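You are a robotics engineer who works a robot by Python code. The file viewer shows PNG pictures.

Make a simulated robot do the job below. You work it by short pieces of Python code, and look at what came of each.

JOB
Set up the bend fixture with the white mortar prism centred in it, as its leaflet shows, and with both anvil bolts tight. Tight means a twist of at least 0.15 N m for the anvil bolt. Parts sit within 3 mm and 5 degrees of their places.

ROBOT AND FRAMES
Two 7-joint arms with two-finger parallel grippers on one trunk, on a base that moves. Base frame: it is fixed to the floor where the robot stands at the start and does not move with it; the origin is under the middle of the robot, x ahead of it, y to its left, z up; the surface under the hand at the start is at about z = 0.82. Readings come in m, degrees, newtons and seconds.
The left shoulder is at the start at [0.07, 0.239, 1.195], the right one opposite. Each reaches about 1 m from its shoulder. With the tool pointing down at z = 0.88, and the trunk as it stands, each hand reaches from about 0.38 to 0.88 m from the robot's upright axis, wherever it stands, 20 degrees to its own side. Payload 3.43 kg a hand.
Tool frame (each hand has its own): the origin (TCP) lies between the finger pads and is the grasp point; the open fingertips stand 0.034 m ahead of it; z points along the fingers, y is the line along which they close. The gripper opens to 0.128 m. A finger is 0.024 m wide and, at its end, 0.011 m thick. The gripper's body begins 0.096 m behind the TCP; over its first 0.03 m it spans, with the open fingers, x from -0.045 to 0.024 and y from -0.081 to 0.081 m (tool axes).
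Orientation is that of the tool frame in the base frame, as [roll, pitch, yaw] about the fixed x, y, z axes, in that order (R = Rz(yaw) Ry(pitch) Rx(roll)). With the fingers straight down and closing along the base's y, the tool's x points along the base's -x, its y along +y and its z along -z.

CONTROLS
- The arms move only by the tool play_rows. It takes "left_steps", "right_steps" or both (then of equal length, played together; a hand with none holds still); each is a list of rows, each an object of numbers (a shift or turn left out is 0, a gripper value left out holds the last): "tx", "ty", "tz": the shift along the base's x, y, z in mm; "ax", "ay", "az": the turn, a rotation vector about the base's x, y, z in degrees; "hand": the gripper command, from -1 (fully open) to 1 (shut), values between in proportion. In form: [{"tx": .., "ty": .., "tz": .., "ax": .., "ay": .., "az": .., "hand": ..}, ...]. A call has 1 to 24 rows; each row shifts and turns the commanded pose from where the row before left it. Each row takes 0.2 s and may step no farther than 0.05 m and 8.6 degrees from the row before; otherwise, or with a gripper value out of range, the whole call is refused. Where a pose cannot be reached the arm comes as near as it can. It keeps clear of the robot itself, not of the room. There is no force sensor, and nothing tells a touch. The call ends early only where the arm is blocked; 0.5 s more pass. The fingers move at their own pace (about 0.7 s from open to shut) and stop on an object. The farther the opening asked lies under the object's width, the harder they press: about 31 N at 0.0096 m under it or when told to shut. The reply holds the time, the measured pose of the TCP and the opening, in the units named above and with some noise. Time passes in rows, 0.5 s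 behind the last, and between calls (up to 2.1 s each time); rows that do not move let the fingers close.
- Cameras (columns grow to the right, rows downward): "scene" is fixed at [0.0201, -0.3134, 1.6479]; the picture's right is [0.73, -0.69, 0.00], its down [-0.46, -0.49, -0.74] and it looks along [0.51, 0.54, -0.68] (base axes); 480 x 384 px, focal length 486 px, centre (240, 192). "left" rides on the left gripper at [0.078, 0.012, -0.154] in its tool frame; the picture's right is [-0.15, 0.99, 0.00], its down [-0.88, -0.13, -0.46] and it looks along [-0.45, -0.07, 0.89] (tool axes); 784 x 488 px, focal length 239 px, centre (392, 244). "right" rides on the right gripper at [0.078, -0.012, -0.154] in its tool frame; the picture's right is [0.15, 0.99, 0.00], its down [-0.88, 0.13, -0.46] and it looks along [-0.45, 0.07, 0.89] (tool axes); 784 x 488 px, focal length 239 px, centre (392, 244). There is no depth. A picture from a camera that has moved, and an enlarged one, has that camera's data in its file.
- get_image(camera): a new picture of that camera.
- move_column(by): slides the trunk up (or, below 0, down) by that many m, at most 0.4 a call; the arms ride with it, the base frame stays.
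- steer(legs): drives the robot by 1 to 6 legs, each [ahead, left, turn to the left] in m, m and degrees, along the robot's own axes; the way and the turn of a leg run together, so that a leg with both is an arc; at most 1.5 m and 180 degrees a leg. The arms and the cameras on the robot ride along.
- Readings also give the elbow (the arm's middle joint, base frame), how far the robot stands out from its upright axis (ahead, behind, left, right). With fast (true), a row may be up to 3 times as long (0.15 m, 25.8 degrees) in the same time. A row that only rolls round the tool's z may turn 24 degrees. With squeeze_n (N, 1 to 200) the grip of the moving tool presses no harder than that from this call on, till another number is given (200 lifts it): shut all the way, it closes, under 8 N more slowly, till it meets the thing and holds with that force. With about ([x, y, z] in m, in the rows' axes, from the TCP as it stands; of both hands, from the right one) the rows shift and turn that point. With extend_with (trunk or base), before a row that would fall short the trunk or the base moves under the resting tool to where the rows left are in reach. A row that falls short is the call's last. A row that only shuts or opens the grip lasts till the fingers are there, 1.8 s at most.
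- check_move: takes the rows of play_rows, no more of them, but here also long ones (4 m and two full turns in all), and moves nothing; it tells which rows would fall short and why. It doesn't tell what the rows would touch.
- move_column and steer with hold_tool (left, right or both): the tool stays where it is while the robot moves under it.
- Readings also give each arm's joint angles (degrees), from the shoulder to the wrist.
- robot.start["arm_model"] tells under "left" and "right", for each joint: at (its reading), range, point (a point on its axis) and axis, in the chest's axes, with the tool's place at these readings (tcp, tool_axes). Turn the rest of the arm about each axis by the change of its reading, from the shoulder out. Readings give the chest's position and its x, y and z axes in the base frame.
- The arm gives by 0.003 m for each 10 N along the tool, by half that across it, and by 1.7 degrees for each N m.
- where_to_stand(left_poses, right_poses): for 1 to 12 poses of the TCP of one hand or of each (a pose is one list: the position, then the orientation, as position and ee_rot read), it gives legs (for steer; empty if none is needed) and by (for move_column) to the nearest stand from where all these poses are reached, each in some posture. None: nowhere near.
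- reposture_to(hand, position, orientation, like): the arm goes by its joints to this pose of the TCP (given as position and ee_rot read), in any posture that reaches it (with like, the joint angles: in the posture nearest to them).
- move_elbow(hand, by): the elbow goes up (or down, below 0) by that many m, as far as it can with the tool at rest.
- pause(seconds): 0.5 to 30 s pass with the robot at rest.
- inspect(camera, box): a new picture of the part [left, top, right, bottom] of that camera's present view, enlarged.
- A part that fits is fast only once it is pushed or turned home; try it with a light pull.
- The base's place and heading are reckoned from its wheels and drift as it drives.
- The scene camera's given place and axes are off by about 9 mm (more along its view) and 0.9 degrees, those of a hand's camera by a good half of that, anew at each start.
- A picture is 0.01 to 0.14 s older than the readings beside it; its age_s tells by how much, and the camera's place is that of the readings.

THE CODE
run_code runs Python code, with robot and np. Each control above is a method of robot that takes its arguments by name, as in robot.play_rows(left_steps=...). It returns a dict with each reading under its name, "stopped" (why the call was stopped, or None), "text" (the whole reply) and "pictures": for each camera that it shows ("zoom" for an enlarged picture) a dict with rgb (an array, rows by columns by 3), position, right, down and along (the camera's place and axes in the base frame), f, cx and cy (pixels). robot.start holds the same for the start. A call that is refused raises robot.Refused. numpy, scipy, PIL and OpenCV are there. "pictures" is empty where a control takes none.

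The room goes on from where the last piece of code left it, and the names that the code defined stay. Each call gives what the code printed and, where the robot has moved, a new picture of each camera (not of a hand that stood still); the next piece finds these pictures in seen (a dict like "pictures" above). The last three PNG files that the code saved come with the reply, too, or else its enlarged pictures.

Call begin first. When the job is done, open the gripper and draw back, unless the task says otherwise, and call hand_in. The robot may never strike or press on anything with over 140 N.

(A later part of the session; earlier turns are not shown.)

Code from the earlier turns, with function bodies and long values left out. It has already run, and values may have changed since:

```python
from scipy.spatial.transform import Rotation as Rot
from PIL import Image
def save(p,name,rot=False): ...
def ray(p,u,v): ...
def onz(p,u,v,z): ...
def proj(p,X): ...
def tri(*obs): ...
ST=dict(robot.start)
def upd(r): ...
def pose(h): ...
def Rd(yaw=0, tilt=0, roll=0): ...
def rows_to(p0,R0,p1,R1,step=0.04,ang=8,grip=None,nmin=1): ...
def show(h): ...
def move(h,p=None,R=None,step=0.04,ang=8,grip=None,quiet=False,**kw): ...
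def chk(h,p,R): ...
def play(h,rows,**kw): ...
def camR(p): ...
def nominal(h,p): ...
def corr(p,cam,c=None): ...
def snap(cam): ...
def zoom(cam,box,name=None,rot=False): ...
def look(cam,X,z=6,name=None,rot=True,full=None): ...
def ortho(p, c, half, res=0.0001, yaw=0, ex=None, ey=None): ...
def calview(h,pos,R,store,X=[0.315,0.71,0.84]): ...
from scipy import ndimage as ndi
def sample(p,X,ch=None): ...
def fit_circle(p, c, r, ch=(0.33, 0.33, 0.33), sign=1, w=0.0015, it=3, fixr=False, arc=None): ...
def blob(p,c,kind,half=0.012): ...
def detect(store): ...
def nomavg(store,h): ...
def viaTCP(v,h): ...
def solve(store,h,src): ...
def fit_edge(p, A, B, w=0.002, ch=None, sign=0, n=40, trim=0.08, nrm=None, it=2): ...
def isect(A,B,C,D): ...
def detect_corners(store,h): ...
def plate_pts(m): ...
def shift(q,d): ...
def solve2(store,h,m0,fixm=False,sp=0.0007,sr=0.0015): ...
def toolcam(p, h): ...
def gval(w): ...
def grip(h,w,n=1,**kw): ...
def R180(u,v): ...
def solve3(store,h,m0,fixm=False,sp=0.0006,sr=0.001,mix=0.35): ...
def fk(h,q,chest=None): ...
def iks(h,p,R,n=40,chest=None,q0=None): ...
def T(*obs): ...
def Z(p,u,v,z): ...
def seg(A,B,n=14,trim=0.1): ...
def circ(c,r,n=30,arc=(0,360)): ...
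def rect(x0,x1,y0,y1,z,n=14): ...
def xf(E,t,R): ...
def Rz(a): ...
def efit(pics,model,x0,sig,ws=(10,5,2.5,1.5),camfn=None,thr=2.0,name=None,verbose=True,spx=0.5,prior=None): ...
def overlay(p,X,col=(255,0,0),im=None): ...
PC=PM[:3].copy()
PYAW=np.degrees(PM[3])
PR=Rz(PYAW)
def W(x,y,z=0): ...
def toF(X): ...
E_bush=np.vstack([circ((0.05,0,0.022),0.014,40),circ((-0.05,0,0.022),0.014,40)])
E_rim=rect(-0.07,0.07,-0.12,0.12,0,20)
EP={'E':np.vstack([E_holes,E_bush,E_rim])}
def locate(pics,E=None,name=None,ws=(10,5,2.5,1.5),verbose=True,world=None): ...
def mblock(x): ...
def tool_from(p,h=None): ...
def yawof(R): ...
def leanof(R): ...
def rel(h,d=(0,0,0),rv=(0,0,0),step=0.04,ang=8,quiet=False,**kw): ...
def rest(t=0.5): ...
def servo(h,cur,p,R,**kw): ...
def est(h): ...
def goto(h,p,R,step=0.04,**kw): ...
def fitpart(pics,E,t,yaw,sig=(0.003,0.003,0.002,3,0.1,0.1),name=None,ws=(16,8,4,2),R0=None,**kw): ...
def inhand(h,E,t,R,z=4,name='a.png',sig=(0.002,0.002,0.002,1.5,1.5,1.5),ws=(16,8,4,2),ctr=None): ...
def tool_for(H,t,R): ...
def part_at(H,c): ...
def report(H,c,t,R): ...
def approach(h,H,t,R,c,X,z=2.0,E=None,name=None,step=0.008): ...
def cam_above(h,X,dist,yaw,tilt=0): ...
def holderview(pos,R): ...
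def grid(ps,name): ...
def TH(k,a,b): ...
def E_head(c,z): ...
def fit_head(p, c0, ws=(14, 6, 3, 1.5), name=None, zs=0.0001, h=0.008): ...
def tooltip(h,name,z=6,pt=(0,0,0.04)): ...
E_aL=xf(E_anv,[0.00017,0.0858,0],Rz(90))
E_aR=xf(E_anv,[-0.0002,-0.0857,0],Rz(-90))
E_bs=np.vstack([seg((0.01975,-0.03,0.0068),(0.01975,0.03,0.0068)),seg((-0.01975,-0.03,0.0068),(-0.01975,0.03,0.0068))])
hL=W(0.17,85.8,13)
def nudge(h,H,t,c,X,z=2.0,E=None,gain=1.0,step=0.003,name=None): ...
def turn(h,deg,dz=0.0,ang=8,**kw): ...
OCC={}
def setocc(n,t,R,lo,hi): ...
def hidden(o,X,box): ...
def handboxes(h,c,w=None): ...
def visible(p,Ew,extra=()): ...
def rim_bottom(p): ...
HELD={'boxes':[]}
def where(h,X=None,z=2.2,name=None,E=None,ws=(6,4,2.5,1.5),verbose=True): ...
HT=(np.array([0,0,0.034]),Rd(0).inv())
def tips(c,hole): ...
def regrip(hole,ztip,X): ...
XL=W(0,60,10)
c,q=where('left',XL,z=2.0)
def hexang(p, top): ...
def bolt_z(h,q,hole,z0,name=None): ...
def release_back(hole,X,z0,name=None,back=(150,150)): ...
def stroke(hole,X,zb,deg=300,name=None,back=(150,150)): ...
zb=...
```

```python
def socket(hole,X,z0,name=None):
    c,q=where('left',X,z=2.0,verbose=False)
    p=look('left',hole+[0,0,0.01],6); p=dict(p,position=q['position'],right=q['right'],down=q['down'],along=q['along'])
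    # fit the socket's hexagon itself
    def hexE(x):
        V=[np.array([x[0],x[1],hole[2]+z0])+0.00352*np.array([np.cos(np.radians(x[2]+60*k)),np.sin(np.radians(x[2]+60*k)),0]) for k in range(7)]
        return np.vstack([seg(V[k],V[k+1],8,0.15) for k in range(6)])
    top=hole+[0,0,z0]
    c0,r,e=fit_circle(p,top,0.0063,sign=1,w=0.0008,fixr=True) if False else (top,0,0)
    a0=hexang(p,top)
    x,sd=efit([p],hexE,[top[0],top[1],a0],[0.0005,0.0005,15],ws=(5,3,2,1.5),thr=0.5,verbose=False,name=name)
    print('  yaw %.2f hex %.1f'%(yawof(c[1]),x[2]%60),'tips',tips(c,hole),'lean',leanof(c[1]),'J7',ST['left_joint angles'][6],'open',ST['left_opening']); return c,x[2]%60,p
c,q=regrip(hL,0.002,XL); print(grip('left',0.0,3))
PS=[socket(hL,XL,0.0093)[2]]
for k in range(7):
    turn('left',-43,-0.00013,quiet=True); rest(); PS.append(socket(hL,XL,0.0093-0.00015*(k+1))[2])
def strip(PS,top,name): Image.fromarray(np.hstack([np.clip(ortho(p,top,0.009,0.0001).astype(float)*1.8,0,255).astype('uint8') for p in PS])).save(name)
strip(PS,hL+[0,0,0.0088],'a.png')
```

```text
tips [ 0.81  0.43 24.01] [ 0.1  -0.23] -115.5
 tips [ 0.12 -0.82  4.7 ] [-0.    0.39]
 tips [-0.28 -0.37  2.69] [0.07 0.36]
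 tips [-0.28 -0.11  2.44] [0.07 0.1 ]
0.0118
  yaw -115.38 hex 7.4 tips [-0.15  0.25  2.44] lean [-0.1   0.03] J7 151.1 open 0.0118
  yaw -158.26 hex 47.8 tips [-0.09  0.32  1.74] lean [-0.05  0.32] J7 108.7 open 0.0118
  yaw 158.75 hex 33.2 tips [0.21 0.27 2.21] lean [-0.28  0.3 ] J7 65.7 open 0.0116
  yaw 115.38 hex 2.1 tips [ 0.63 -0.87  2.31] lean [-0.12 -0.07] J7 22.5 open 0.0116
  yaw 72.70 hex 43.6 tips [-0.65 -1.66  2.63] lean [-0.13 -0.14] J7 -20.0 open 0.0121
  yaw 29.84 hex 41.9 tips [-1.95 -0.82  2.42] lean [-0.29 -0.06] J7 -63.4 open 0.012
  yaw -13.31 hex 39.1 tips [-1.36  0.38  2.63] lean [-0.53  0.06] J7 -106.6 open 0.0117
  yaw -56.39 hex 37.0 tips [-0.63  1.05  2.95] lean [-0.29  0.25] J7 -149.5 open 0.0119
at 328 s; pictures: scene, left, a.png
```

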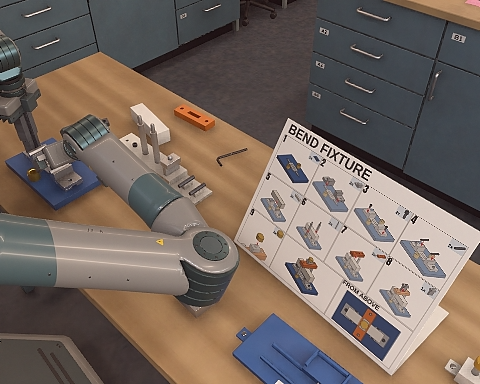

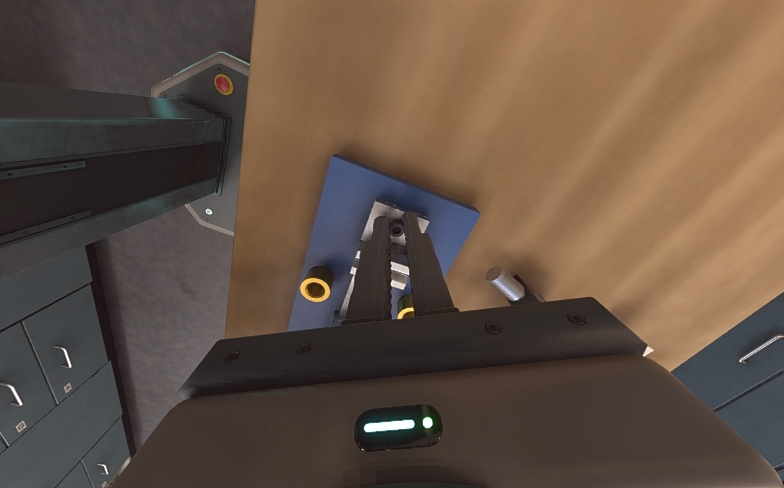

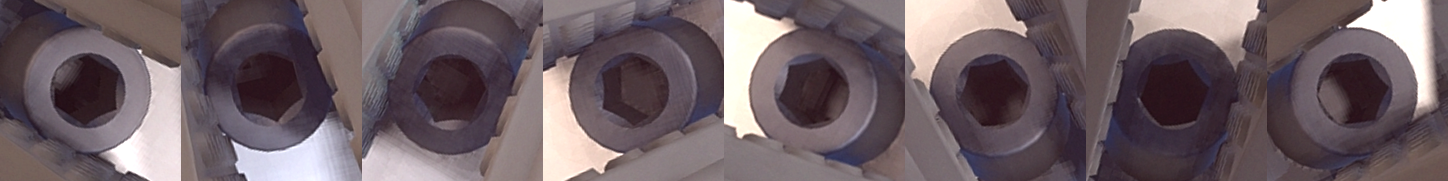

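```python
def yaw_now(X):
    c,q=where('left',X,z=2.0,verbose=False); raw=tool_from(snap('left')); return yawof(c[1]),yawof(raw[1]),ST['left_joint angles'][6]
a=yaw_now(XL); print('held',a)
turn('left',-8,quiet=True); a=yaw_now(XL); print('after 8 more',a)
rest(); print('later',yaw_now(XL))
grip('left',0.020,2); rest(); b=yaw_now(XL); print('open',b,'spring',np.array(b)-a)
```

```text
held (np.float64(-56.386620374335), np.float64(-56.29642926607982), -149.5)
after 8 more (np.float64(-64.10087441064765), np.float64(-64.04998071435206), -157.1)
later (np.float64(-64.20272856099373), np.float64(-64.1337954326747), -157.2)
>> ['stopped in row 1 (left hand): the arm was blocked; the commanded pose is now the measured one']
STOPPED stopped in row 1 (left hand): the arm was blocked; the commanded pose is now the measured one
open (np.float64(-64.2355318198528), np.float64(-64.18008254646797), -157.2) spring [-0.1347 -0.1301 -0.1   ]
at 330 s; pictures: scene, left, 667_zoom.png, 671_zoom.png, 676_zoom.png
```

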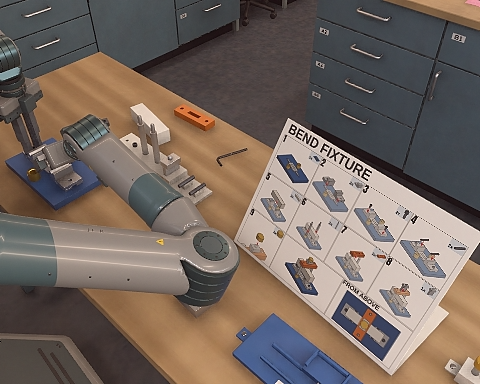

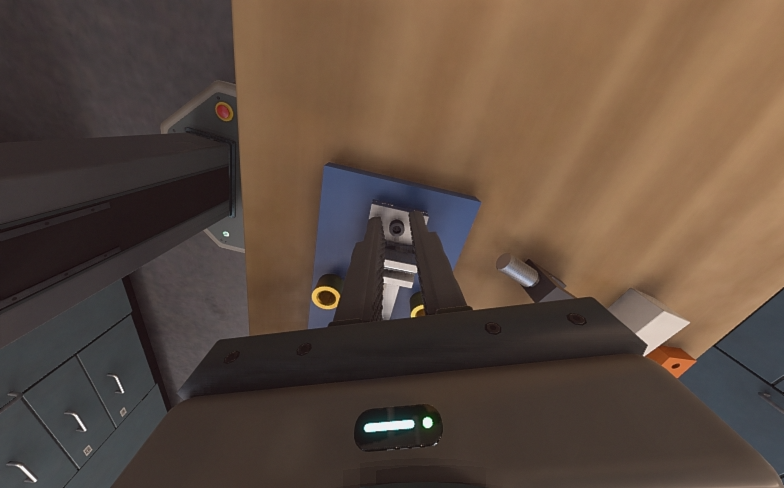

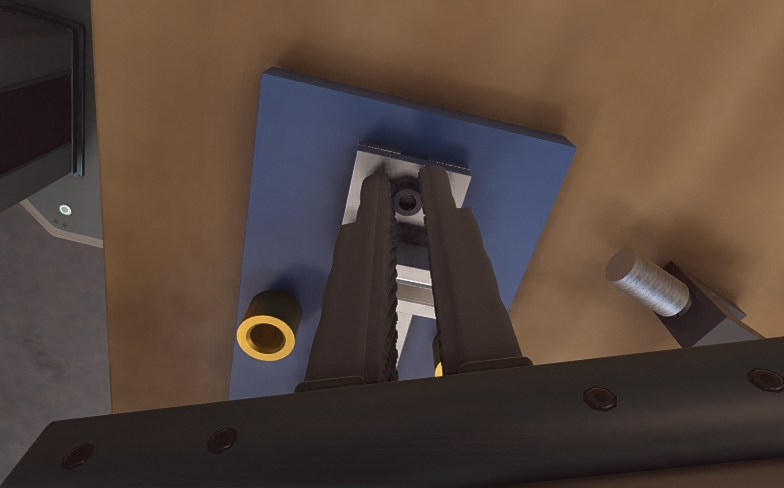

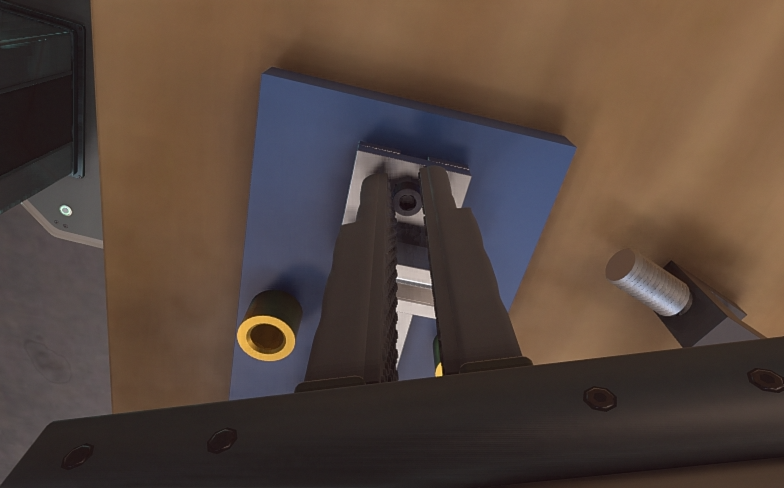

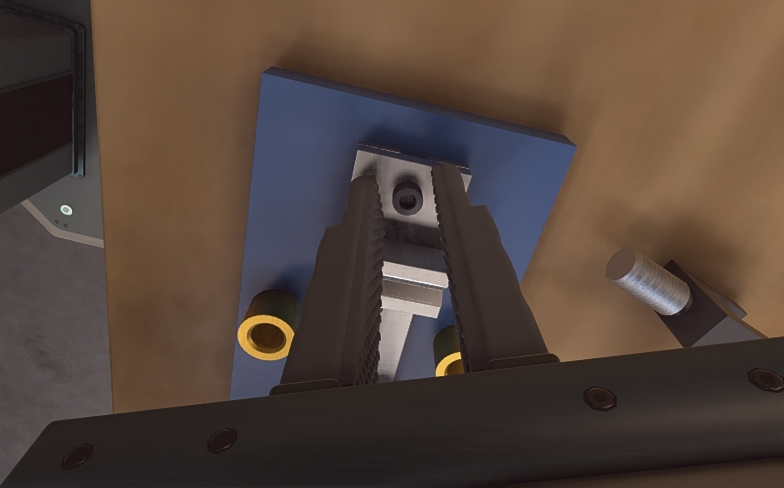

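```python
show('left'); print(ST['left_elbow'],ST['right_elbow'])
c,q=where('left',XL,z=2.0); print(tips(c,hL),leanof(c[1]))
tooltip('left','a.png'); look('right',hL+[0,0,0.02],5,'b.png'); save(snap('right'),'c.png',True)
```

```text
left [0.3101 0.7875 0.8887] [-179.9, -0.5, 115.7] open 0.0226 J [107.2, 49.7, -123.1, 138.8, -97.7, 69.0, -157.2] t 330.2
[0.2597, 1.0963, 1.2526] [0.3086, 0.0792, 1.0396]
  efit n 146 good 108 of 155
  cam shift [-0.17 -0.64  2.08] [ 0.05 -0.   -0.06] sd [0.27 0.22 0.21]
[-0.59  0.88  3.67] [-0.12  0.47]
at 330 s; pictures: a.png, b.png, c.png
```

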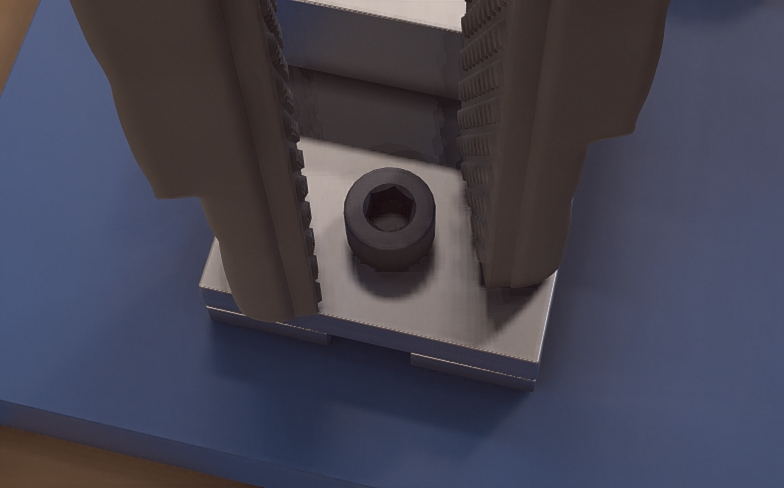

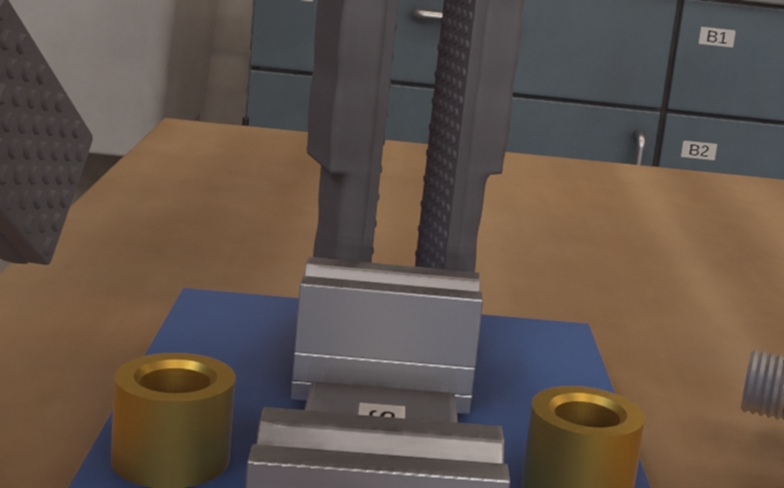

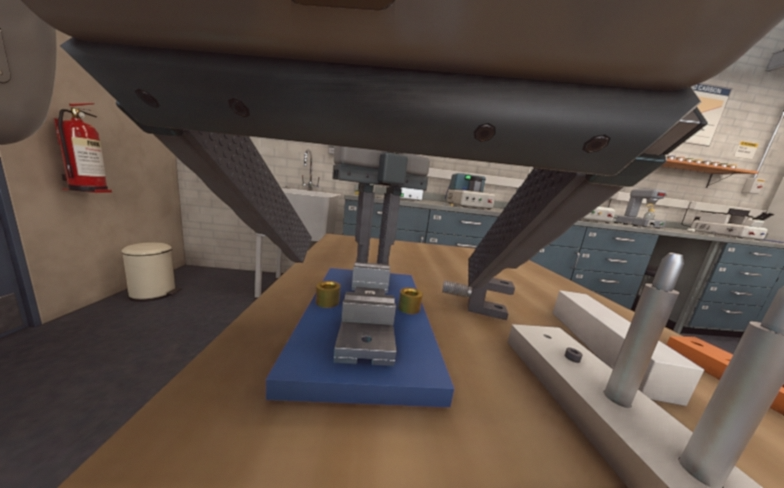

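```python
print(fk('right',[64.9,36.9,-78.3,134.8,-116.2,51.8,-168.4])[2][3]); show('right')
zb,p=release_back(hL,XL,0.0086,'a.png',back=(158,0))
c,q=regrip(hL,0.0042,XL); print(grip('left',0.0,3)); rest()
c,q=where('left',XL,z=2.0,verbose=False); z0=tips(c,hL)[2]; print('start',tips(c,hL))
cmd=0
for k in range(6):
    r=rel('left',[0,0,-0.002],quiet=True); cmd+=2
    c,q=where('left',XL,z=2.0,verbose=False); z1=tips(c,hL)[2]; rest(1.0); c,q=where('left',XL,z=2.0,verbose=False); z2=tips(c,hL)[2]
    print('cmd',cmd,'moved %.2f then %.2f'%(z0-z1,z0-z2),'force about %.0f N'%((cmd-(z0-z2))/0.3),tips(c,hL),ST['left_opening'])
    if r['stopped'] or z2<1.5: break
if not r['stopped']: rel('left',[0,0,(cmd-(z0-z2))/1000],step=0.003)
c,q=where('left',XL,z=2.0,verbose=False); print(tips(c,hL))
```

```text
[0.3056 0.075  1.0351]
right [0.3297 0.5897 0.9482] [-180.0, 50.0, -94.9] open 0.1273 J [65.2, 36.6, -76.4, 135.3, -114.8, 53.4, -168.1] t 330.2
  head [-0.06  0.01  9.22] hex 38.0
 tips [-0.61 -1.17 23.11] [-0.21 -0.5 ] 93.5
 tips [-0.01 -0.71  7.69] [ 0.12 -0.13]
 tips [-0.32 -0.32  3.97] [ 0.14 -0.21]
0.0115
start [ 0.18 -0.36  4.  ]
cmd 2 moved 0.02 then 0.04 force about 7 N [ 0.18 -0.36  3.96] 0.0115
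cmd 4 moved 0.03 then 0.04 force about 13 N [ 0.19 -0.36  3.96] 0.0115
cmd 6 moved -0.06 then -0.01 force about 20 N [ 0.1  -0.37  4.01] 0.0115
cmd 8 moved 0.76 then 1.06 force about 23 N [ 0.17 -0.41  2.94] 0.0115
cmd 10 moved 1.47 then 1.55 force about 28 N [ 0.15 -0.46  2.45] 0.0116
cmd 12 moved 1.55 then 1.60 force about 35 N [ 0.14 -0.46  2.4 ] 0.0115
left [0.3112 0.7869 0.8894] [-180.0, -0.1, -86.5] open 0.0115 J [101.3, 51.6, -118.1, 138.6, -100.1, 72.0, 0.0] t 348.6
[ 0.14 -0.45  2.34]
at 349 s; pictures: scene, left, a.png
```

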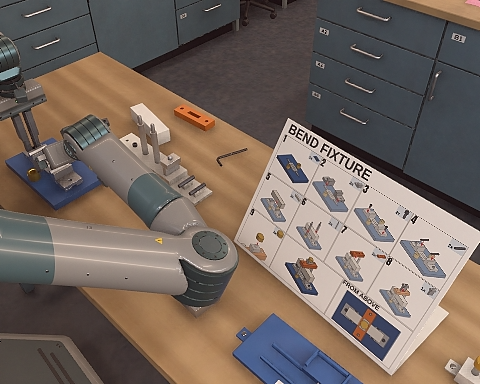

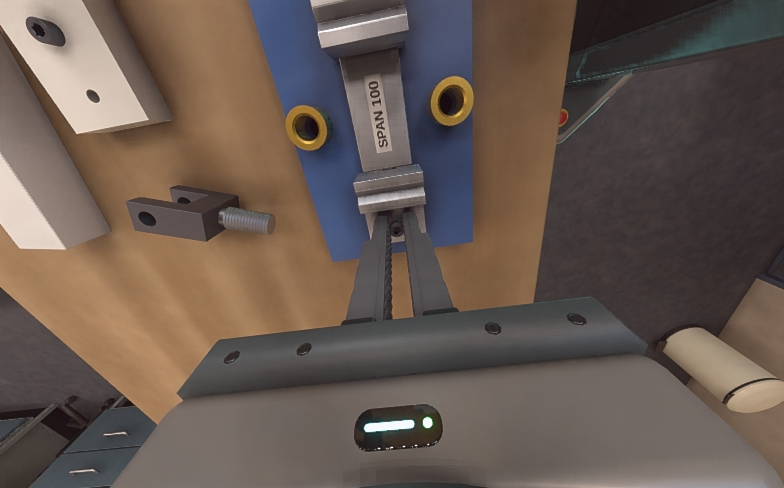

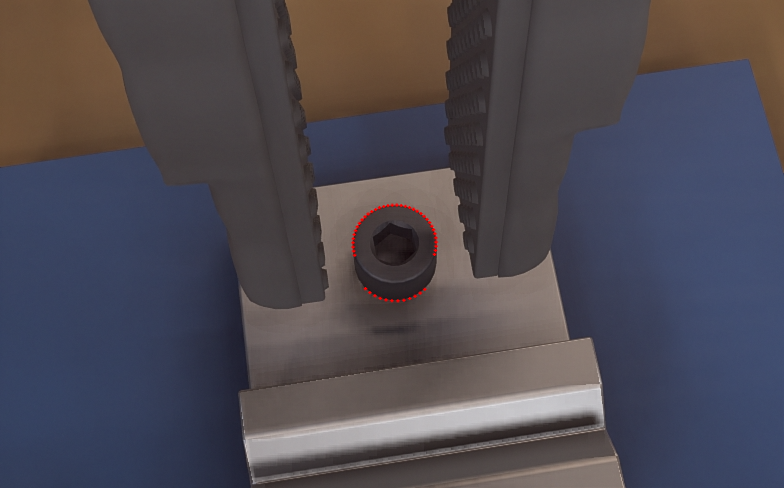

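```python
grip('left',0.022,3); rel('left',[0,0,0.05],step=0.015)
move('right',[0.38,0.52,1.02],Rd(70,30)); move('right',[0.42,0.36,1.12],Rd(30,0)); move('right',[0.36,0.15,1.15],Rd(0,0))
grip('left',0.128,2)
E0=np.vstack([E_bush,E_rim,E_bs]); AV=[]
for pos,R in [([0.36,0.71,0.96],Rd(4)),([0.33,0.78,0.96],Rd(94)),([0.33,0.64,0.96],Rd(150)),([0.30,0.70,0.97],Rd(184)),([0.36,0.72,0.96],Rd(4,15))]:
    move('left',pos,R,quiet=True); rest(); f=snap('left'); p=look('left',W(0,0,10),2.2,full=f)
    x=locate([p],world=visible(p,xf(np.vstack([E0]+rim_bottom(p)),PC,PR))); AV.append([shift(p,x)]+[shift(look('left',W(0,s*70,20),5,full=f),x) for s in(1,-1)])
def anvE(x):
    fz,rz,hw,xo,r0,r1,hr=x[:7]
    return np.vstack([circ((0,0,fz),hr),seg((xo,-hw,fz),(xo,hw,fz)),seg((xo,hw,fz),(-0.018,hw,fz)),seg((xo,-hw,fz),(-0.018,-hw,fz)),seg((r0,-hw,rz),(r0,hw,rz)),seg((r1,-hw,rz),(r1,hw,rz))]+[seg((a,s*hw,rz),(b,s*hw,rz),4) for s in(1,-1) for a,b in((-0.024,-0.029),(-0.043,-0.048))])
def both(x): return xf(np.vstack([xf(anvE(x)[30:],[x[7],x[8],0],Rz(90+x[9])),xf(anvE(x),[x[10],x[11],0],Rz(-90+x[12]))]),PC,PR)
pics=[p for v in AV for p in v[1:]]
x,sd=efit(pics,both,[0.014,0.034,0.025,0.014,-0.024,-0.048,0.0045,0.0002,0.0858,0,-0.0002,-0.0857,0],[0.002,0.002]+[0.0005]*5+[0.0005,0.0005,0.5]*2,ws=(6,4,2.5,1.5))
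print(x*1000,sd*1000); XA=x
Image.fromarray(np.vstack([np.hstack([overlay(p,both(x)[:,:3]) for p in AV[i][1:]]) for i in(0,4)])).save('a.png')
```

```text
left [0.3102 0.7886 0.9373] [-179.6, 0.3, -86.1] open 0.0214 J [108.2, 52.4, -115.5, 140.1, -91.8, 74.9, -0.9] t 350.9
right [0.3792 0.5211 1.0187] [-179.9, 30.1, -109.8] open 0.1273 J [82.4, 36.4, -74.1, 132.7, -100.3, 75.4, -153.8] t 352.3
right [0.4199 0.3601 1.1218] [179.7, -0.2, -150.0] open 0.1273 J [103.3, 41.3, -80.2, 114.4, -72.8, 102.3, -133.8] t 354.3
right [0.3591 0.1464 1.1501] [-179.9, -0.2, -179.9] open 0.1273 J [108.0, 69.3, -78.8, 117.9, -70.3, 111.4, -126.7] t 356.2
  efit n 184 good 184 of 186
  cam shift [-0.27  0.98  0.4 ] [ 0.   -0.01 -0.03] sd [0.28 0.23 0.12]
  efit n 159 good 158 of 188
  cam shift [-0.17 -1.18  0.02] [-0.03  0.01 -0.01] sd [0.28 0.26 0.15]
  efit n 175 good 175 of 176
  cam shift [-0.5  -2.13 -0.08] [ 0.    0.06 -0.01] sd [0.29 0.27 0.21]
  efit n 182 good 182 of 182
  cam shift [-0.5  -0.71  0.5 ] [ 0.03  0.06 -0.02] sd [0.29 0.25 0.15]
>> ['left hand out of reach, approached as far as the arm can: row 10 (row 10: joint 7 at its end (1 is at the shoulder); short by 0.001 m and 3.0 degrees)']
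  efit n 174 good 172 of 188
  cam shift [ 0.18 -0.73  0.43] [-0.1   0.03  0.04] sd [0.3  0.24 0.18]
  efit n 966 good 867 of 2020
[  13.9624   33.977    24.834    13.9315  -24.2322  -47.9203    4.6256   -0.105    86.9766 -143.5017   -0.2836  -85.8129   43.1684] [ 0.0425  0.0405  0.0091  0.0299  0.032   0.0311  0.0156  0.0148  0.0316 32.4448  0.0125  0.0255 31.0617]
at 373 s; pictures: scene, right, left, a.png
```

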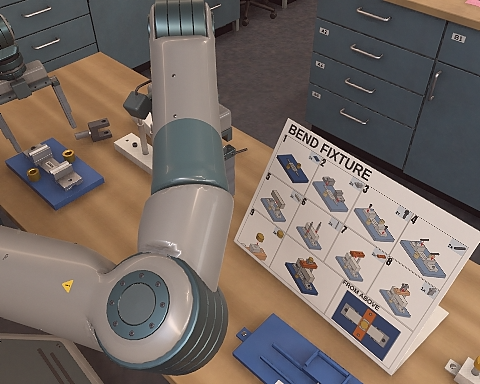

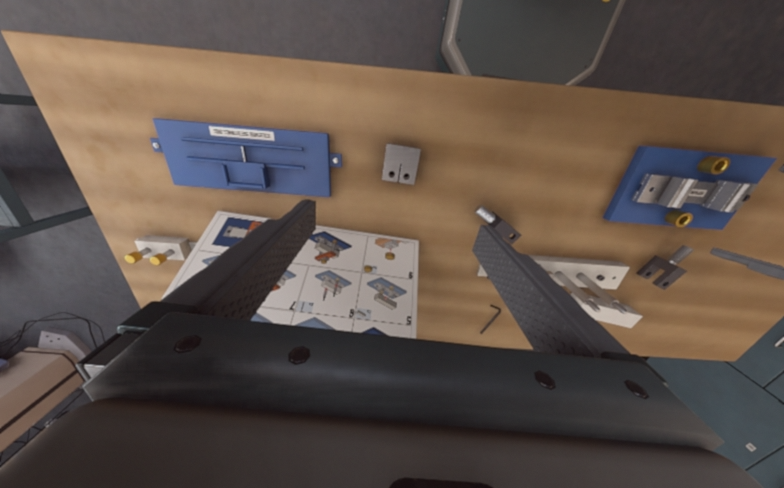

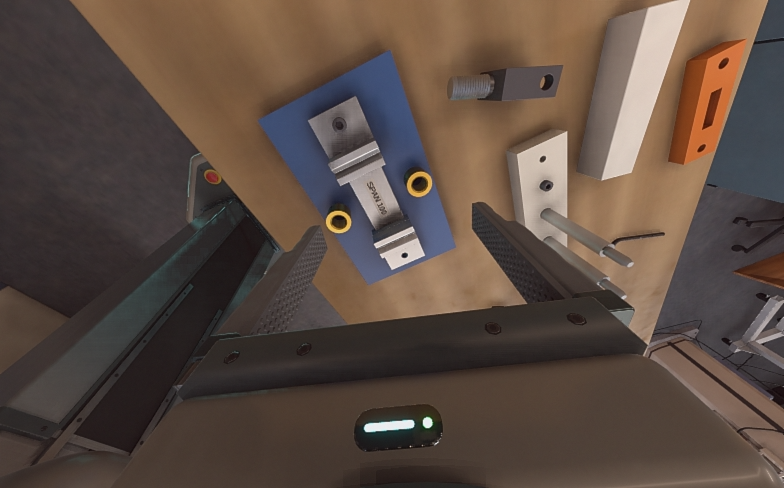

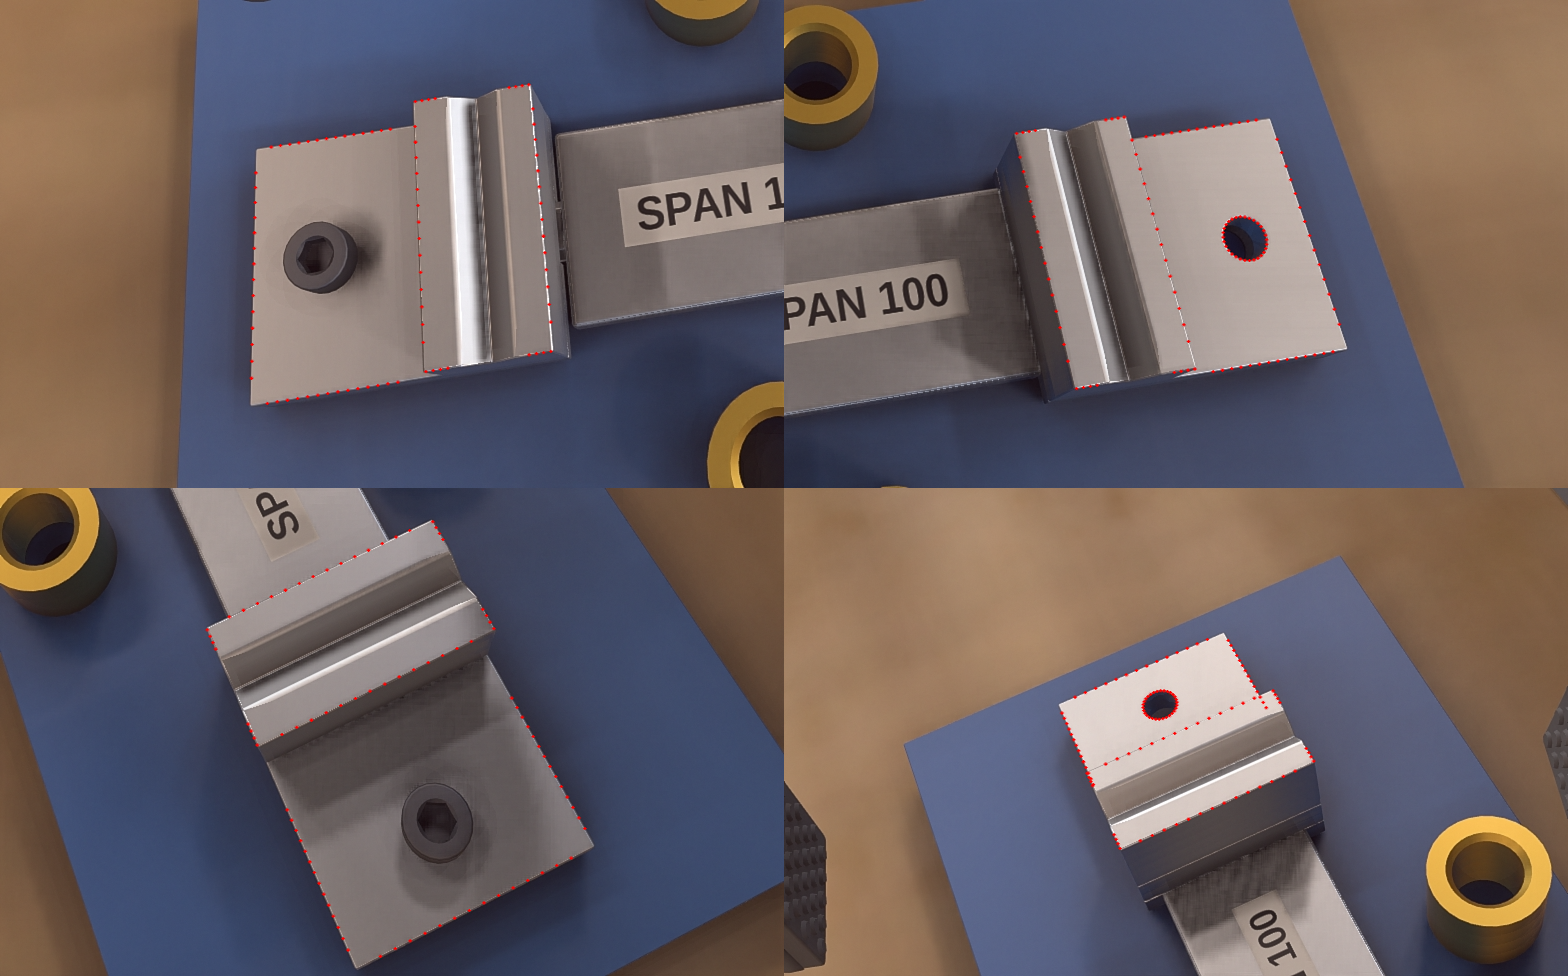

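```python
E_anv=anvE([0.014,0.034,0.02485,0.01395,-0.0242,-0.04795,0.0046])
def set_anvils(xL,xR,withholes=(False,True)):
    global E_aL,E_aR
    E_aL=xf(E_anv[0 if withholes[0] else 30:],[xL[0],xL[1],0],Rz(90+xL[2])); E_aR=xf(E_anv[0 if withholes[1] else 30:],[xR[0],xR[1],0],Rz(-90+xR[2]))
    for n,x_,a in(('L',xL,90),('R',xR,-90)):
        t_=W(x_[0]*1000,x_[1]*1000,0); R_=Rz(PYAW+a+x_[2]); setocc('rib'+n,t_,R_,(-0.0473,-0.0244,0),(-0.0247,0.0244,0.0333)); setocc('foot'+n,t_,R_,(-0.0473,-0.0244,0),(0.0134,0.0244,0.0133))
set_anvils(XA[7:10],XA[10:13]); EP['E']=E0.copy()
x,sd=efit([v[1] for v in AV],lambda x:circ(x[:3],x[3],40),np.r_[W(0,86,22),0.0063],[0.001,0.001,0.001,0.0003],ws=(5,3,1.5),thr=0.7); print(toF(x[:3]),x[3])
print([hexang(v[1],x[:3]) for v in AV])
strip([v[1] for v in AV],x[:3],'a.png')
# choose the way round that keeps joint 7 in range
def rows_path(h,p,R,step=0.04,ang=8):
    p0,R0=pose(h); dy=(yawof(R)-yawof(R0)+180)%360-180; j=ST[h+'_joint angles'][6]; s=1 if h=='left' else -1
    if abs(j+s*dy)>168 and abs(j+s*(dy-360*np.sign(dy)))<abs(j+s*dy): dy-=360*np.sign(dy)
    Rrest=(Rz(dy)*R0).inv()*R; rv=Rrest.as_rotvec()
    n=int(max(1,np.ceil(np.linalg.norm(np.array(p)-p0)/step),np.ceil(np.hypot(dy,np.degrees(np.linalg.norm(rv))*1.3)/ang)))
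    rows=[]; Rp=R0; d=(np.array(p)-p0)/n*1000
    for k in range(1,n+1):
        Rk=Rz(dy*k/n)*R0*Rot.from_rotvec(rv*k/n); w=(Rk*Rp.inv()).as_rotvec(degrees=True); Rp=Rk
        rows.append(dict(zip(('tx','ty','tz','ax','ay','az'),[float(a) for a in np.r_[d,w]])))
    return rows
def move(h,p=None,R=None,step=0.04,ang=7.5,quiet=False,**kw):
    p0,R0=pose(h); r=play(h,rows_path(h,p0 if p is None else p,R0 if R is None else R,step,ang),**kw)
    if not quiet: show(h)
    return r
move('left',W(0,86,0)+[0,0,0.11],Rd(PYAW+90))
```

```text
efit n 200 good 160 of 200
[-0.0523 86.048  21.6566] 0.006447631283107385
[37.0, 37.0, 40.0, 38.0, 38.0]
left [0.3114 0.7903 0.949 ] [180.0, 0.2, -86.1] open 0.1274 J [80.3, 55.3, -80.7, 139.6, -92.7, 95.2, -2.7] t 378.3
at 378 s; pictures: scene, left, a.png
```

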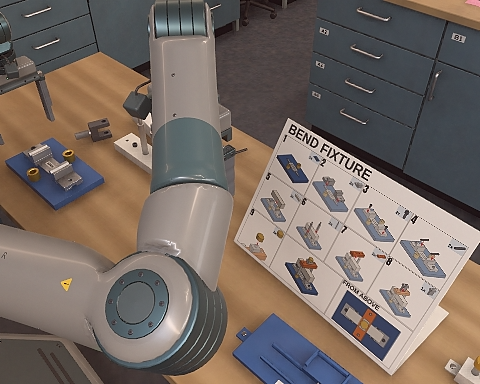

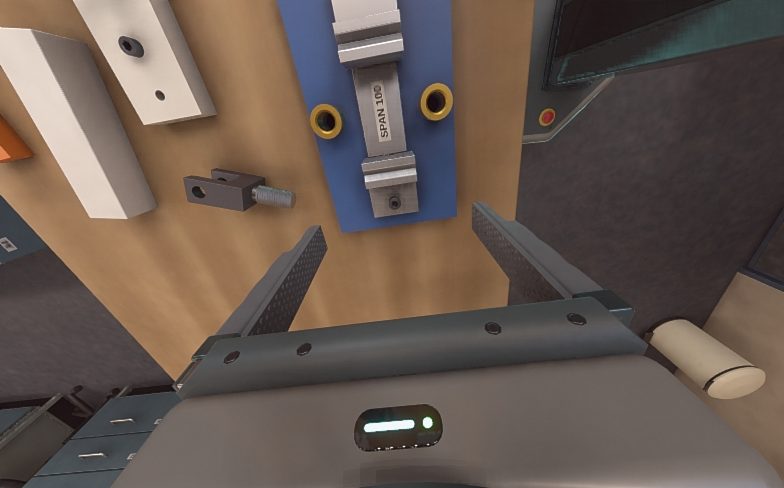

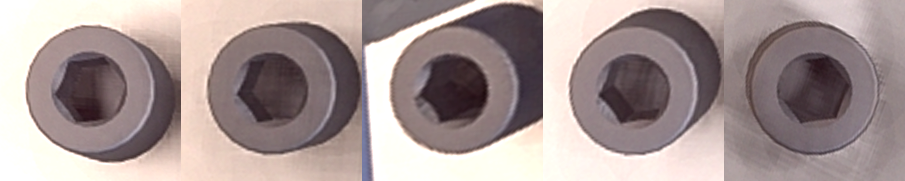

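```python
hL=W(0,86,14); hR=W(0,-86,14)
EP['E']=np.vstack([E0,E_aR])
grip('left',0.021,3)
c,q=regrip(hL,0.003,XL); print(grip('left',0.0,3)); socket(hL,XL,0.008)
turn('left',30,0.0001,quiet=True); rest(); socket(hL,XL,0.008)
turn('left',30,0.0001,quiet=True); rest(); socket(hL,XL,0.008)
turn('left',30,0.0001,quiet=True); rest(); socket(hL,XL,0.008)
grip('left',0.015,3); rel('left',[0,0,0.024],step=0.01); turn('left',-90,ang=22); rest()
c,q=where('left',XL,z=2.0,verbose=False); x,p=bolt_z('left',q,hL,0.0083,'a.png')
```

```text
tips [ 0.05  2.5  61.9 ] [-0.28  0.28] 93.9
 tips [0.77 0.68 6.89] [-0.15 -0.01]
 tips [-0.04  0.09  2.56] [-0.06 -0.03]
0.0114
  yaw 93.91 hex 37.7 tips [0.23 0.08 2.59] lean [-0.01  0.05] J7 -3.6 open 0.0114
  yaw 124.02 hex 46.4 tips [0.13 0.09 2.69] lean [ 0.31 -0.19] J7 26.1 open 0.0124
  yaw 153.81 hex 14.5 tips [0.07 0.22 2.63] lean [0.18 0.02] J7 55.7 open 0.0124
  yaw -176.11 hex 45.5 tips [0.02 0.29 2.89] lean [-0.14 -0.03] J7 85.2 open 0.0124
left [0.3114 0.7865 0.9125] [-179.6, -0.2, 3.9] open 0.015 J [69.5, 53.8, -74.8, 139.3, -99.4, 98.3, 86.8] t 392.2
left [0.3107 0.7882 0.9149] [-179.7, -0.1, -86.1] open 0.015 J [71.8, 54.7, -77.7, 139.3, -99.2, 95.9, -3.5] t 393.8
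  head [ 0.03 -0.    7.92] hex 46.0
at 394 s; pictures: scene, left, a.png
```

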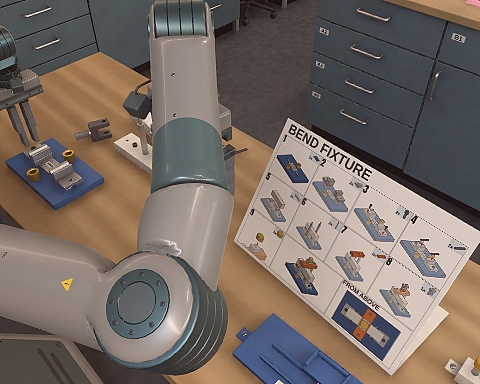

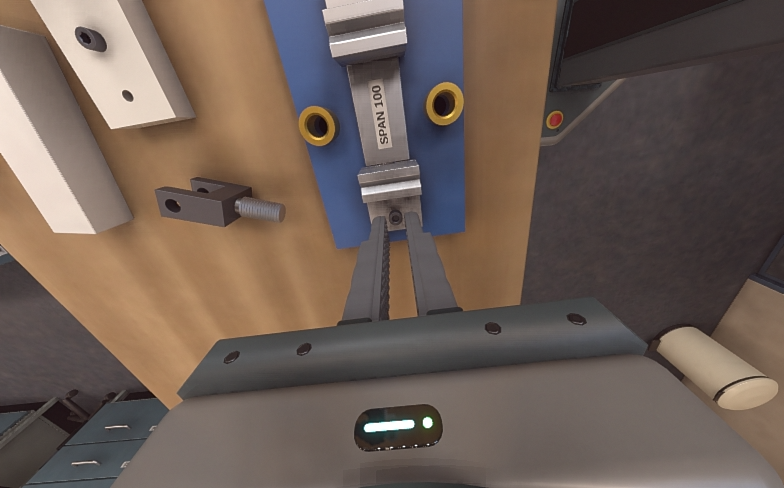

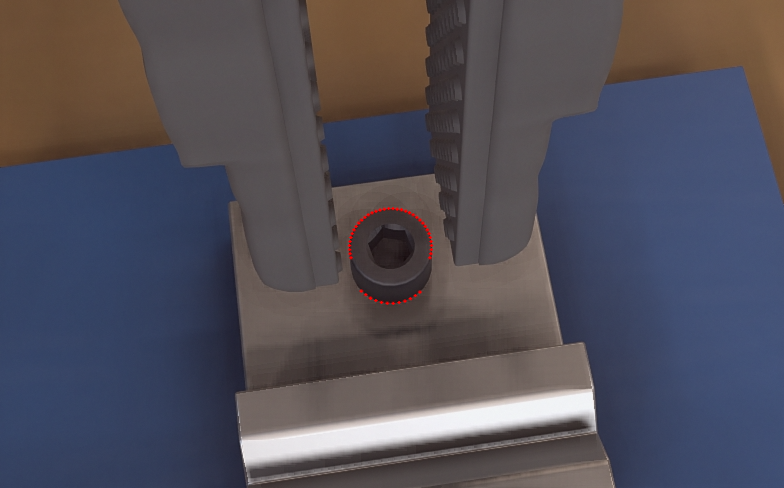

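```python
print(ST['left_elbow']); upd(robot.move_elbow(hand='left',by=0.12)); print(ST['left_elbow'],ST['left_joint angles'])
c,q=where('left',XL,z=2.0,verbose=False)
servo('left',c,W(0,118,36)+[0,0,0.034],Rd(PYAW+90),step=0.015,quiet=True); rest()
XP=W(0,70,10)
c,q=where('left',XP,z=2.0); print(toF(part_at(HT,c)[0]))
c,q=nudge('left',HT,W(0,117,6),c,XP,step=0.008); print(toF(part_at(HT,c)[0]))
def anvil_pose(q,X,x0,s):
    p=look('left',X,4); p=dict(p,position=q['position'],right=q['right'],down=q['down'],along=q['along'])
    t,R=fitpart([p],E_anv[30:],W(0,s*x0,0),PYAW+90*s,sig=(0.001,0.001,0.00005,1,0.02,0.02),ws=(8,4,2),name='a.png',verbose=False); print('  anvil',toF(t)); return t,R
anvil_pose(q,W(0,70,15),87,1)
c,q=nudge('left',HT,W(0,110.3,6),c,XP,step=0.0015); print(toF(part_at(HT,c)[0]))
anvil_pose(q,W(0,70,15),86,1)
```

```text
[0.2326, 1.1159, 1.1181]
[0.2485, 1.1088, 1.2437] [102.7, 52.7, -114.7, 139.5, -96.5, 74.6, -0.3]
  efit n 121 good 121 of 296
  cam shift [-0.7  -1.37 -0.18] [ 0.01  0.01 -0.02] sd [0.24 0.22 0.12]
[  0.3521 118.9093  34.5784]
  efit n 94 good 94 of 295
  cam shift [-2.25 -0.05  1.29] [ 0.07  0.01 -0.06] sd [0.21 0.19 0.11]
  asked [ -0.35  -1.91 -28.58] got [ -0.63  -2.49 -27.13]
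[ -0.2799 116.4197   7.4453]
  part [0.311  0.789  0.8397] ypr [93.98  0.01 -0.  ] sd [0.03 0.02 0.05] [0.06 0.02 0.02]
  anvil [-0.1756 87.0143 -0.0207]
  efit n 94 good 93 of 293
  cam shift [-0.75  0.06  0.65] [ 0.04 -0.02 -0.03] sd [0.21 0.19 0.11]
  asked [ 0.28 -6.12 -1.45] got [-0.6  -4.07 -1.72]
[ -0.8817 112.3544   5.7302]
  part [0.311  0.789  0.8397] ypr [93.98  0.   -0.  ] sd [0.03 0.02 0.05] [0.06 0.02 0.02]
  anvil [-0.1671 86.9794 -0.0062]
at 401 s; pictures: scene, left, a.png
```

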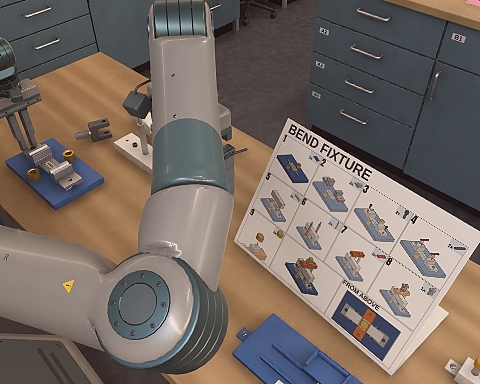

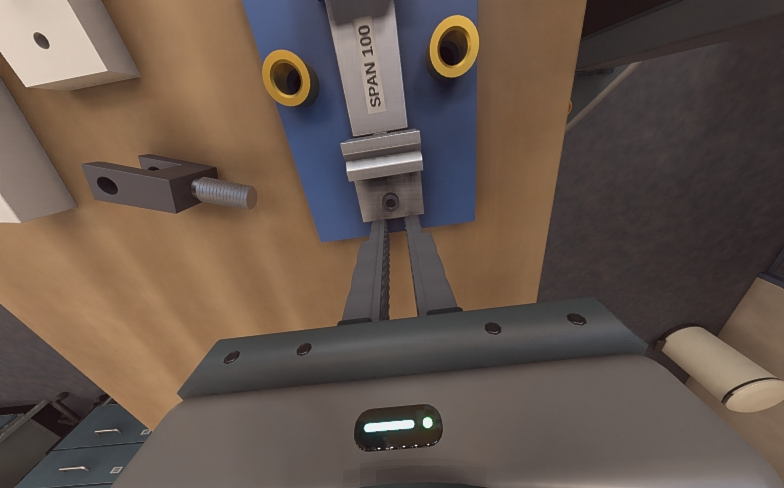

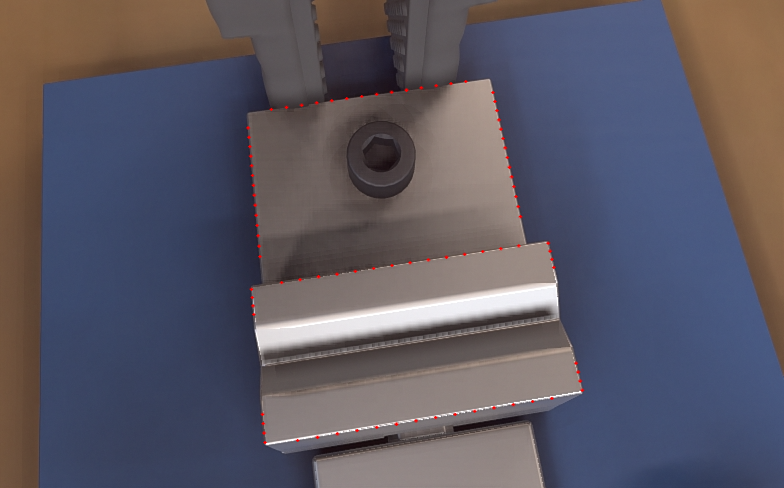

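```python
rel('left',PR.apply([0,0.006,0]),step=0.003,quiet=True); rel('left',[0,0,0.032],step=0.01,quiet=True); grip('left',0.021,2)
rel('left',PR.apply([0,-0.030,0]),step=0.015,quiet=True); rest()
c,q=regrip(hL,0.003,XL); print(grip('left',0.0,3)); socket(hL,XL,0.008)
turn('left',150,0.0005,quiet=True); rest(); socket(hL,XL,0.0085)
grip('left',0.016,3); rel('left',[0,0,0.024],step=0.01,quiet=True); turn('left',-150,ang=22); rest()
c,q=where('left',XL,z=2.0,verbose=False); x,p=bolt_z('left',q,hL,0.0085); anvil_pose(q,W(0,70,15),87,1)
servo('left',c,W(0,118,36)+[0,0,0.034],Rd(PYAW+90),step=0.015,quiet=True); rest()
c,q=where('left',XP,z=2.0,verbose=False)
c,q=nudge('left',HT,W(0,117,7),c,XP,step=0.008); print(toF(part_at(HT,c)[0]))
c,q=nudge('left',HT,W(0,110.3,7),c,XP,step=0.0015); print(toF(part_at(HT,c)[0]))
anvil_pose(q,W(0,70,15),86.5,1)
```

```text
tips [ 0.51  0.4  23.94] [-0.07 -0.  ] 94.0
 tips [ 0.37 -0.61  5.05] [-0.01 -0.02]
 tips [-0.82 -0.24  3.48] [-0.12  0.03]
 tips [-0.57  0.06  2.77] [-0.05  0.01]
0.0117
  yaw 93.99 hex 46.4 tips [0.12 0.14 2.84] lean [0.01 0.01] J7 0.3 open 0.0117
  yaw -115.78 hex 15.0 tips [-0.18  0.23  3.54] lean [-0.11 -0.16] J7 149.5 open 0.0117
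left [0.3109 0.7889 0.9133] [-179.9, 0.1, -86.1] open 0.0156 J [100.5, 53.4, -112.1, 139.4, -96.6, 76.4, -0.8] t 418.6
  head [-0.03  0.    8.4 ] hex 14.0
  part [0.311  0.7889 0.8397] ypr [93.91  0.   -0.  ] sd [0.04 0.03 0.05] [0.08 0.02 0.02]
  anvil [-0.1492 86.9257 -0.0038]
  efit n 96 good 96 of 295
  cam shift [-0.94 -1.04 -0.28] [0.03 0.01 0.02] sd [0.21 0.19 0.11]
  asked [ -0.22  -0.68 -28.74] got [ -0.22  -1.15 -27.85]
[  0.0028 116.5346   7.8853]
  efit n 95 good 94 of 293
  cam shift [-1.5   0.38 -0.26] [ 0.05  0.03 -0.01] sd [0.21 0.19 0.11]
  asked [-0.   -6.23 -0.89] got [-0.14 -4.96 -1.32]
[ -0.1401 111.5751   6.5626]
  part [0.3111 0.7882 0.8397] ypr [94.12  0.   -0.  ] sd [0.03 0.02 0.05] [0.06 0.02 0.02]
  anvil [-0.1825 86.2523 -0.0081]
at 424 s; pictures: scene, a.png
```

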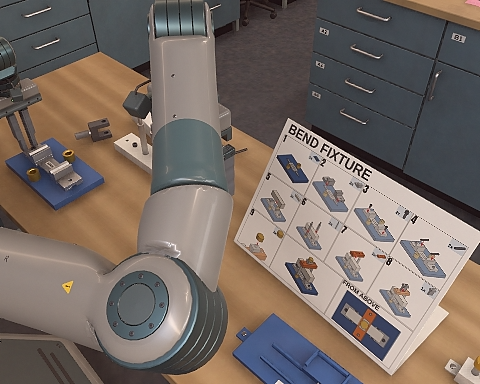

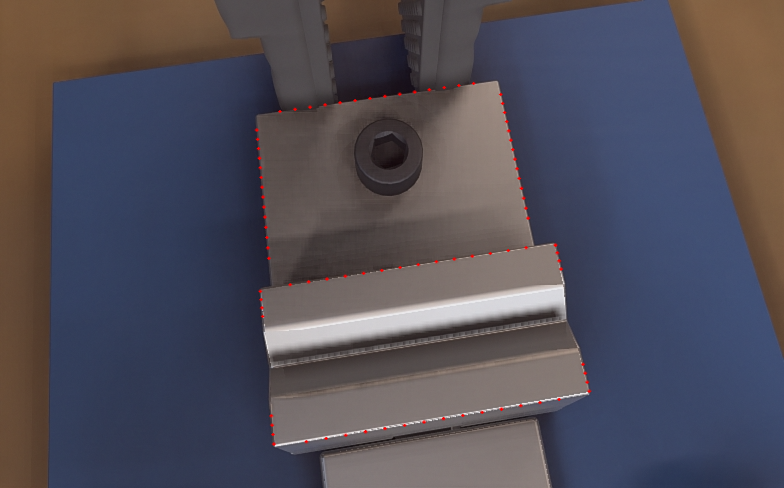

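```python
rel('left',PR.apply([0,-0.0012,0]),quiet=True); rest(); c,q=where('left',XP,z=2.0,verbose=False); print(toF(part_at(HT,c)[0])); anvil_pose(q,W(0,70,15),86,1)
rel('left',PR.apply([0,0.006,0]),step=0.003,quiet=True); rel('left',[0,0,0.032],step=0.01,quiet=True); grip('left',0.021,2)
rel('left',PR.apply([0,-0.030,0]),step=0.015,quiet=True); turn('left',150,ang=22,quiet=True); rest()
c,q=regrip(hL,0.004,XL); print(grip('left',0.0,3)); socket(hL,XL,0.0084)
for k,a in enumerate([-100,-50,-25,-25,-25,-25,-25,-25]):
    turn('left',a,-0.00125/360*abs(a) if k<4 else 0,quiet=True); rest(); socket(hL,XL,0.008 if k<2 else 0.0078)
grip('left',0.020,3); rel('left',[0,0,0.022],step=0.01,quiet=True); turn('left',150,ang=22); rest()
c,q=where('left',XL,z=2.0,verbose=False); x,p=bolt_z('left',q,hL,0.0078); anvil_pose(q,W(0,70,15),86,1)
```

```text
[  0.133  111.0667   6.2476]
  part [0.3112 0.7877 0.8397] ypr [94.11  0.   -0.  ] sd [0.03 0.02 0.05] [0.06 0.02 0.02]
  anvil [-0.0957 85.7118 -0.0048]
 tips [ 0.38  1.4  25.09] [0.06 0.12] -116.2
 tips [-0.11 -0.3   6.88] [0.09 0.15]
 tips [0.45 0.25 3.73] [0.09 0.1 ]
0.0118
  yaw -116.27 hex 13.8 tips [0.01 0.45 3.73] lean [-0.07  0.16] J7 149.2 open 0.0118
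  yaw 143.95 hex 34.7 tips [0.22 0.05 3.08] lean [-0.    0.18] J7 50.0 open 0.0118
  yaw 93.76 hex 45.0 tips [ 0.13 -0.23  2.99] lean [-0.29  0.17] J7 -0.3 open 0.0118
  yaw 69.13 hex 20.2 tips [-0.03 -0.33  3.07] lean [0.08 0.61] J7 -24.4 open 0.0118
  yaw 44.28 hex 58.1 tips [-0.34 -0.38  3.11] lean [-0.1   0.36] J7 -49.6 open 0.0118
  yaw 18.83 hex 49.3 tips [-1.33 -0.33  3.08] lean [-0.14  0.32] J7 -74.8 open 0.0121
  yaw -6.15 hex 49.0 tips [-1.24  0.25  3.09] lean [0.22 0.15] J7 -99.6 open 0.0114
  yaw -30.90 hex 47.3 tips [-0.51  0.35  3.35] lean [-0.01  0.34] J7 -124.6 open 0.0118
  yaw -56.11 hex 45.7 tips [-0.33  0.41  3.39] lean [-0.06  0.29] J7 -149.9 open 0.0119
left [0.3118 0.7871 0.9125] [179.8, 0.0, -86.0] open 0.02 J [108.0, 51.8, -118.0, 139.3, -93.0, 72.7, -1.1] t 456.4
  head [0.   0.   7.82] hex 47.0
  part [0.3111 0.7876 0.8397] ypr [94.12  0.   -0.  ] sd [0.04 0.03 0.05] [0.08 0.02 0.02]
  anvil [-0.1274 85.6411  0.0002]
at 457 s; pictures: scene, left, a.png
```

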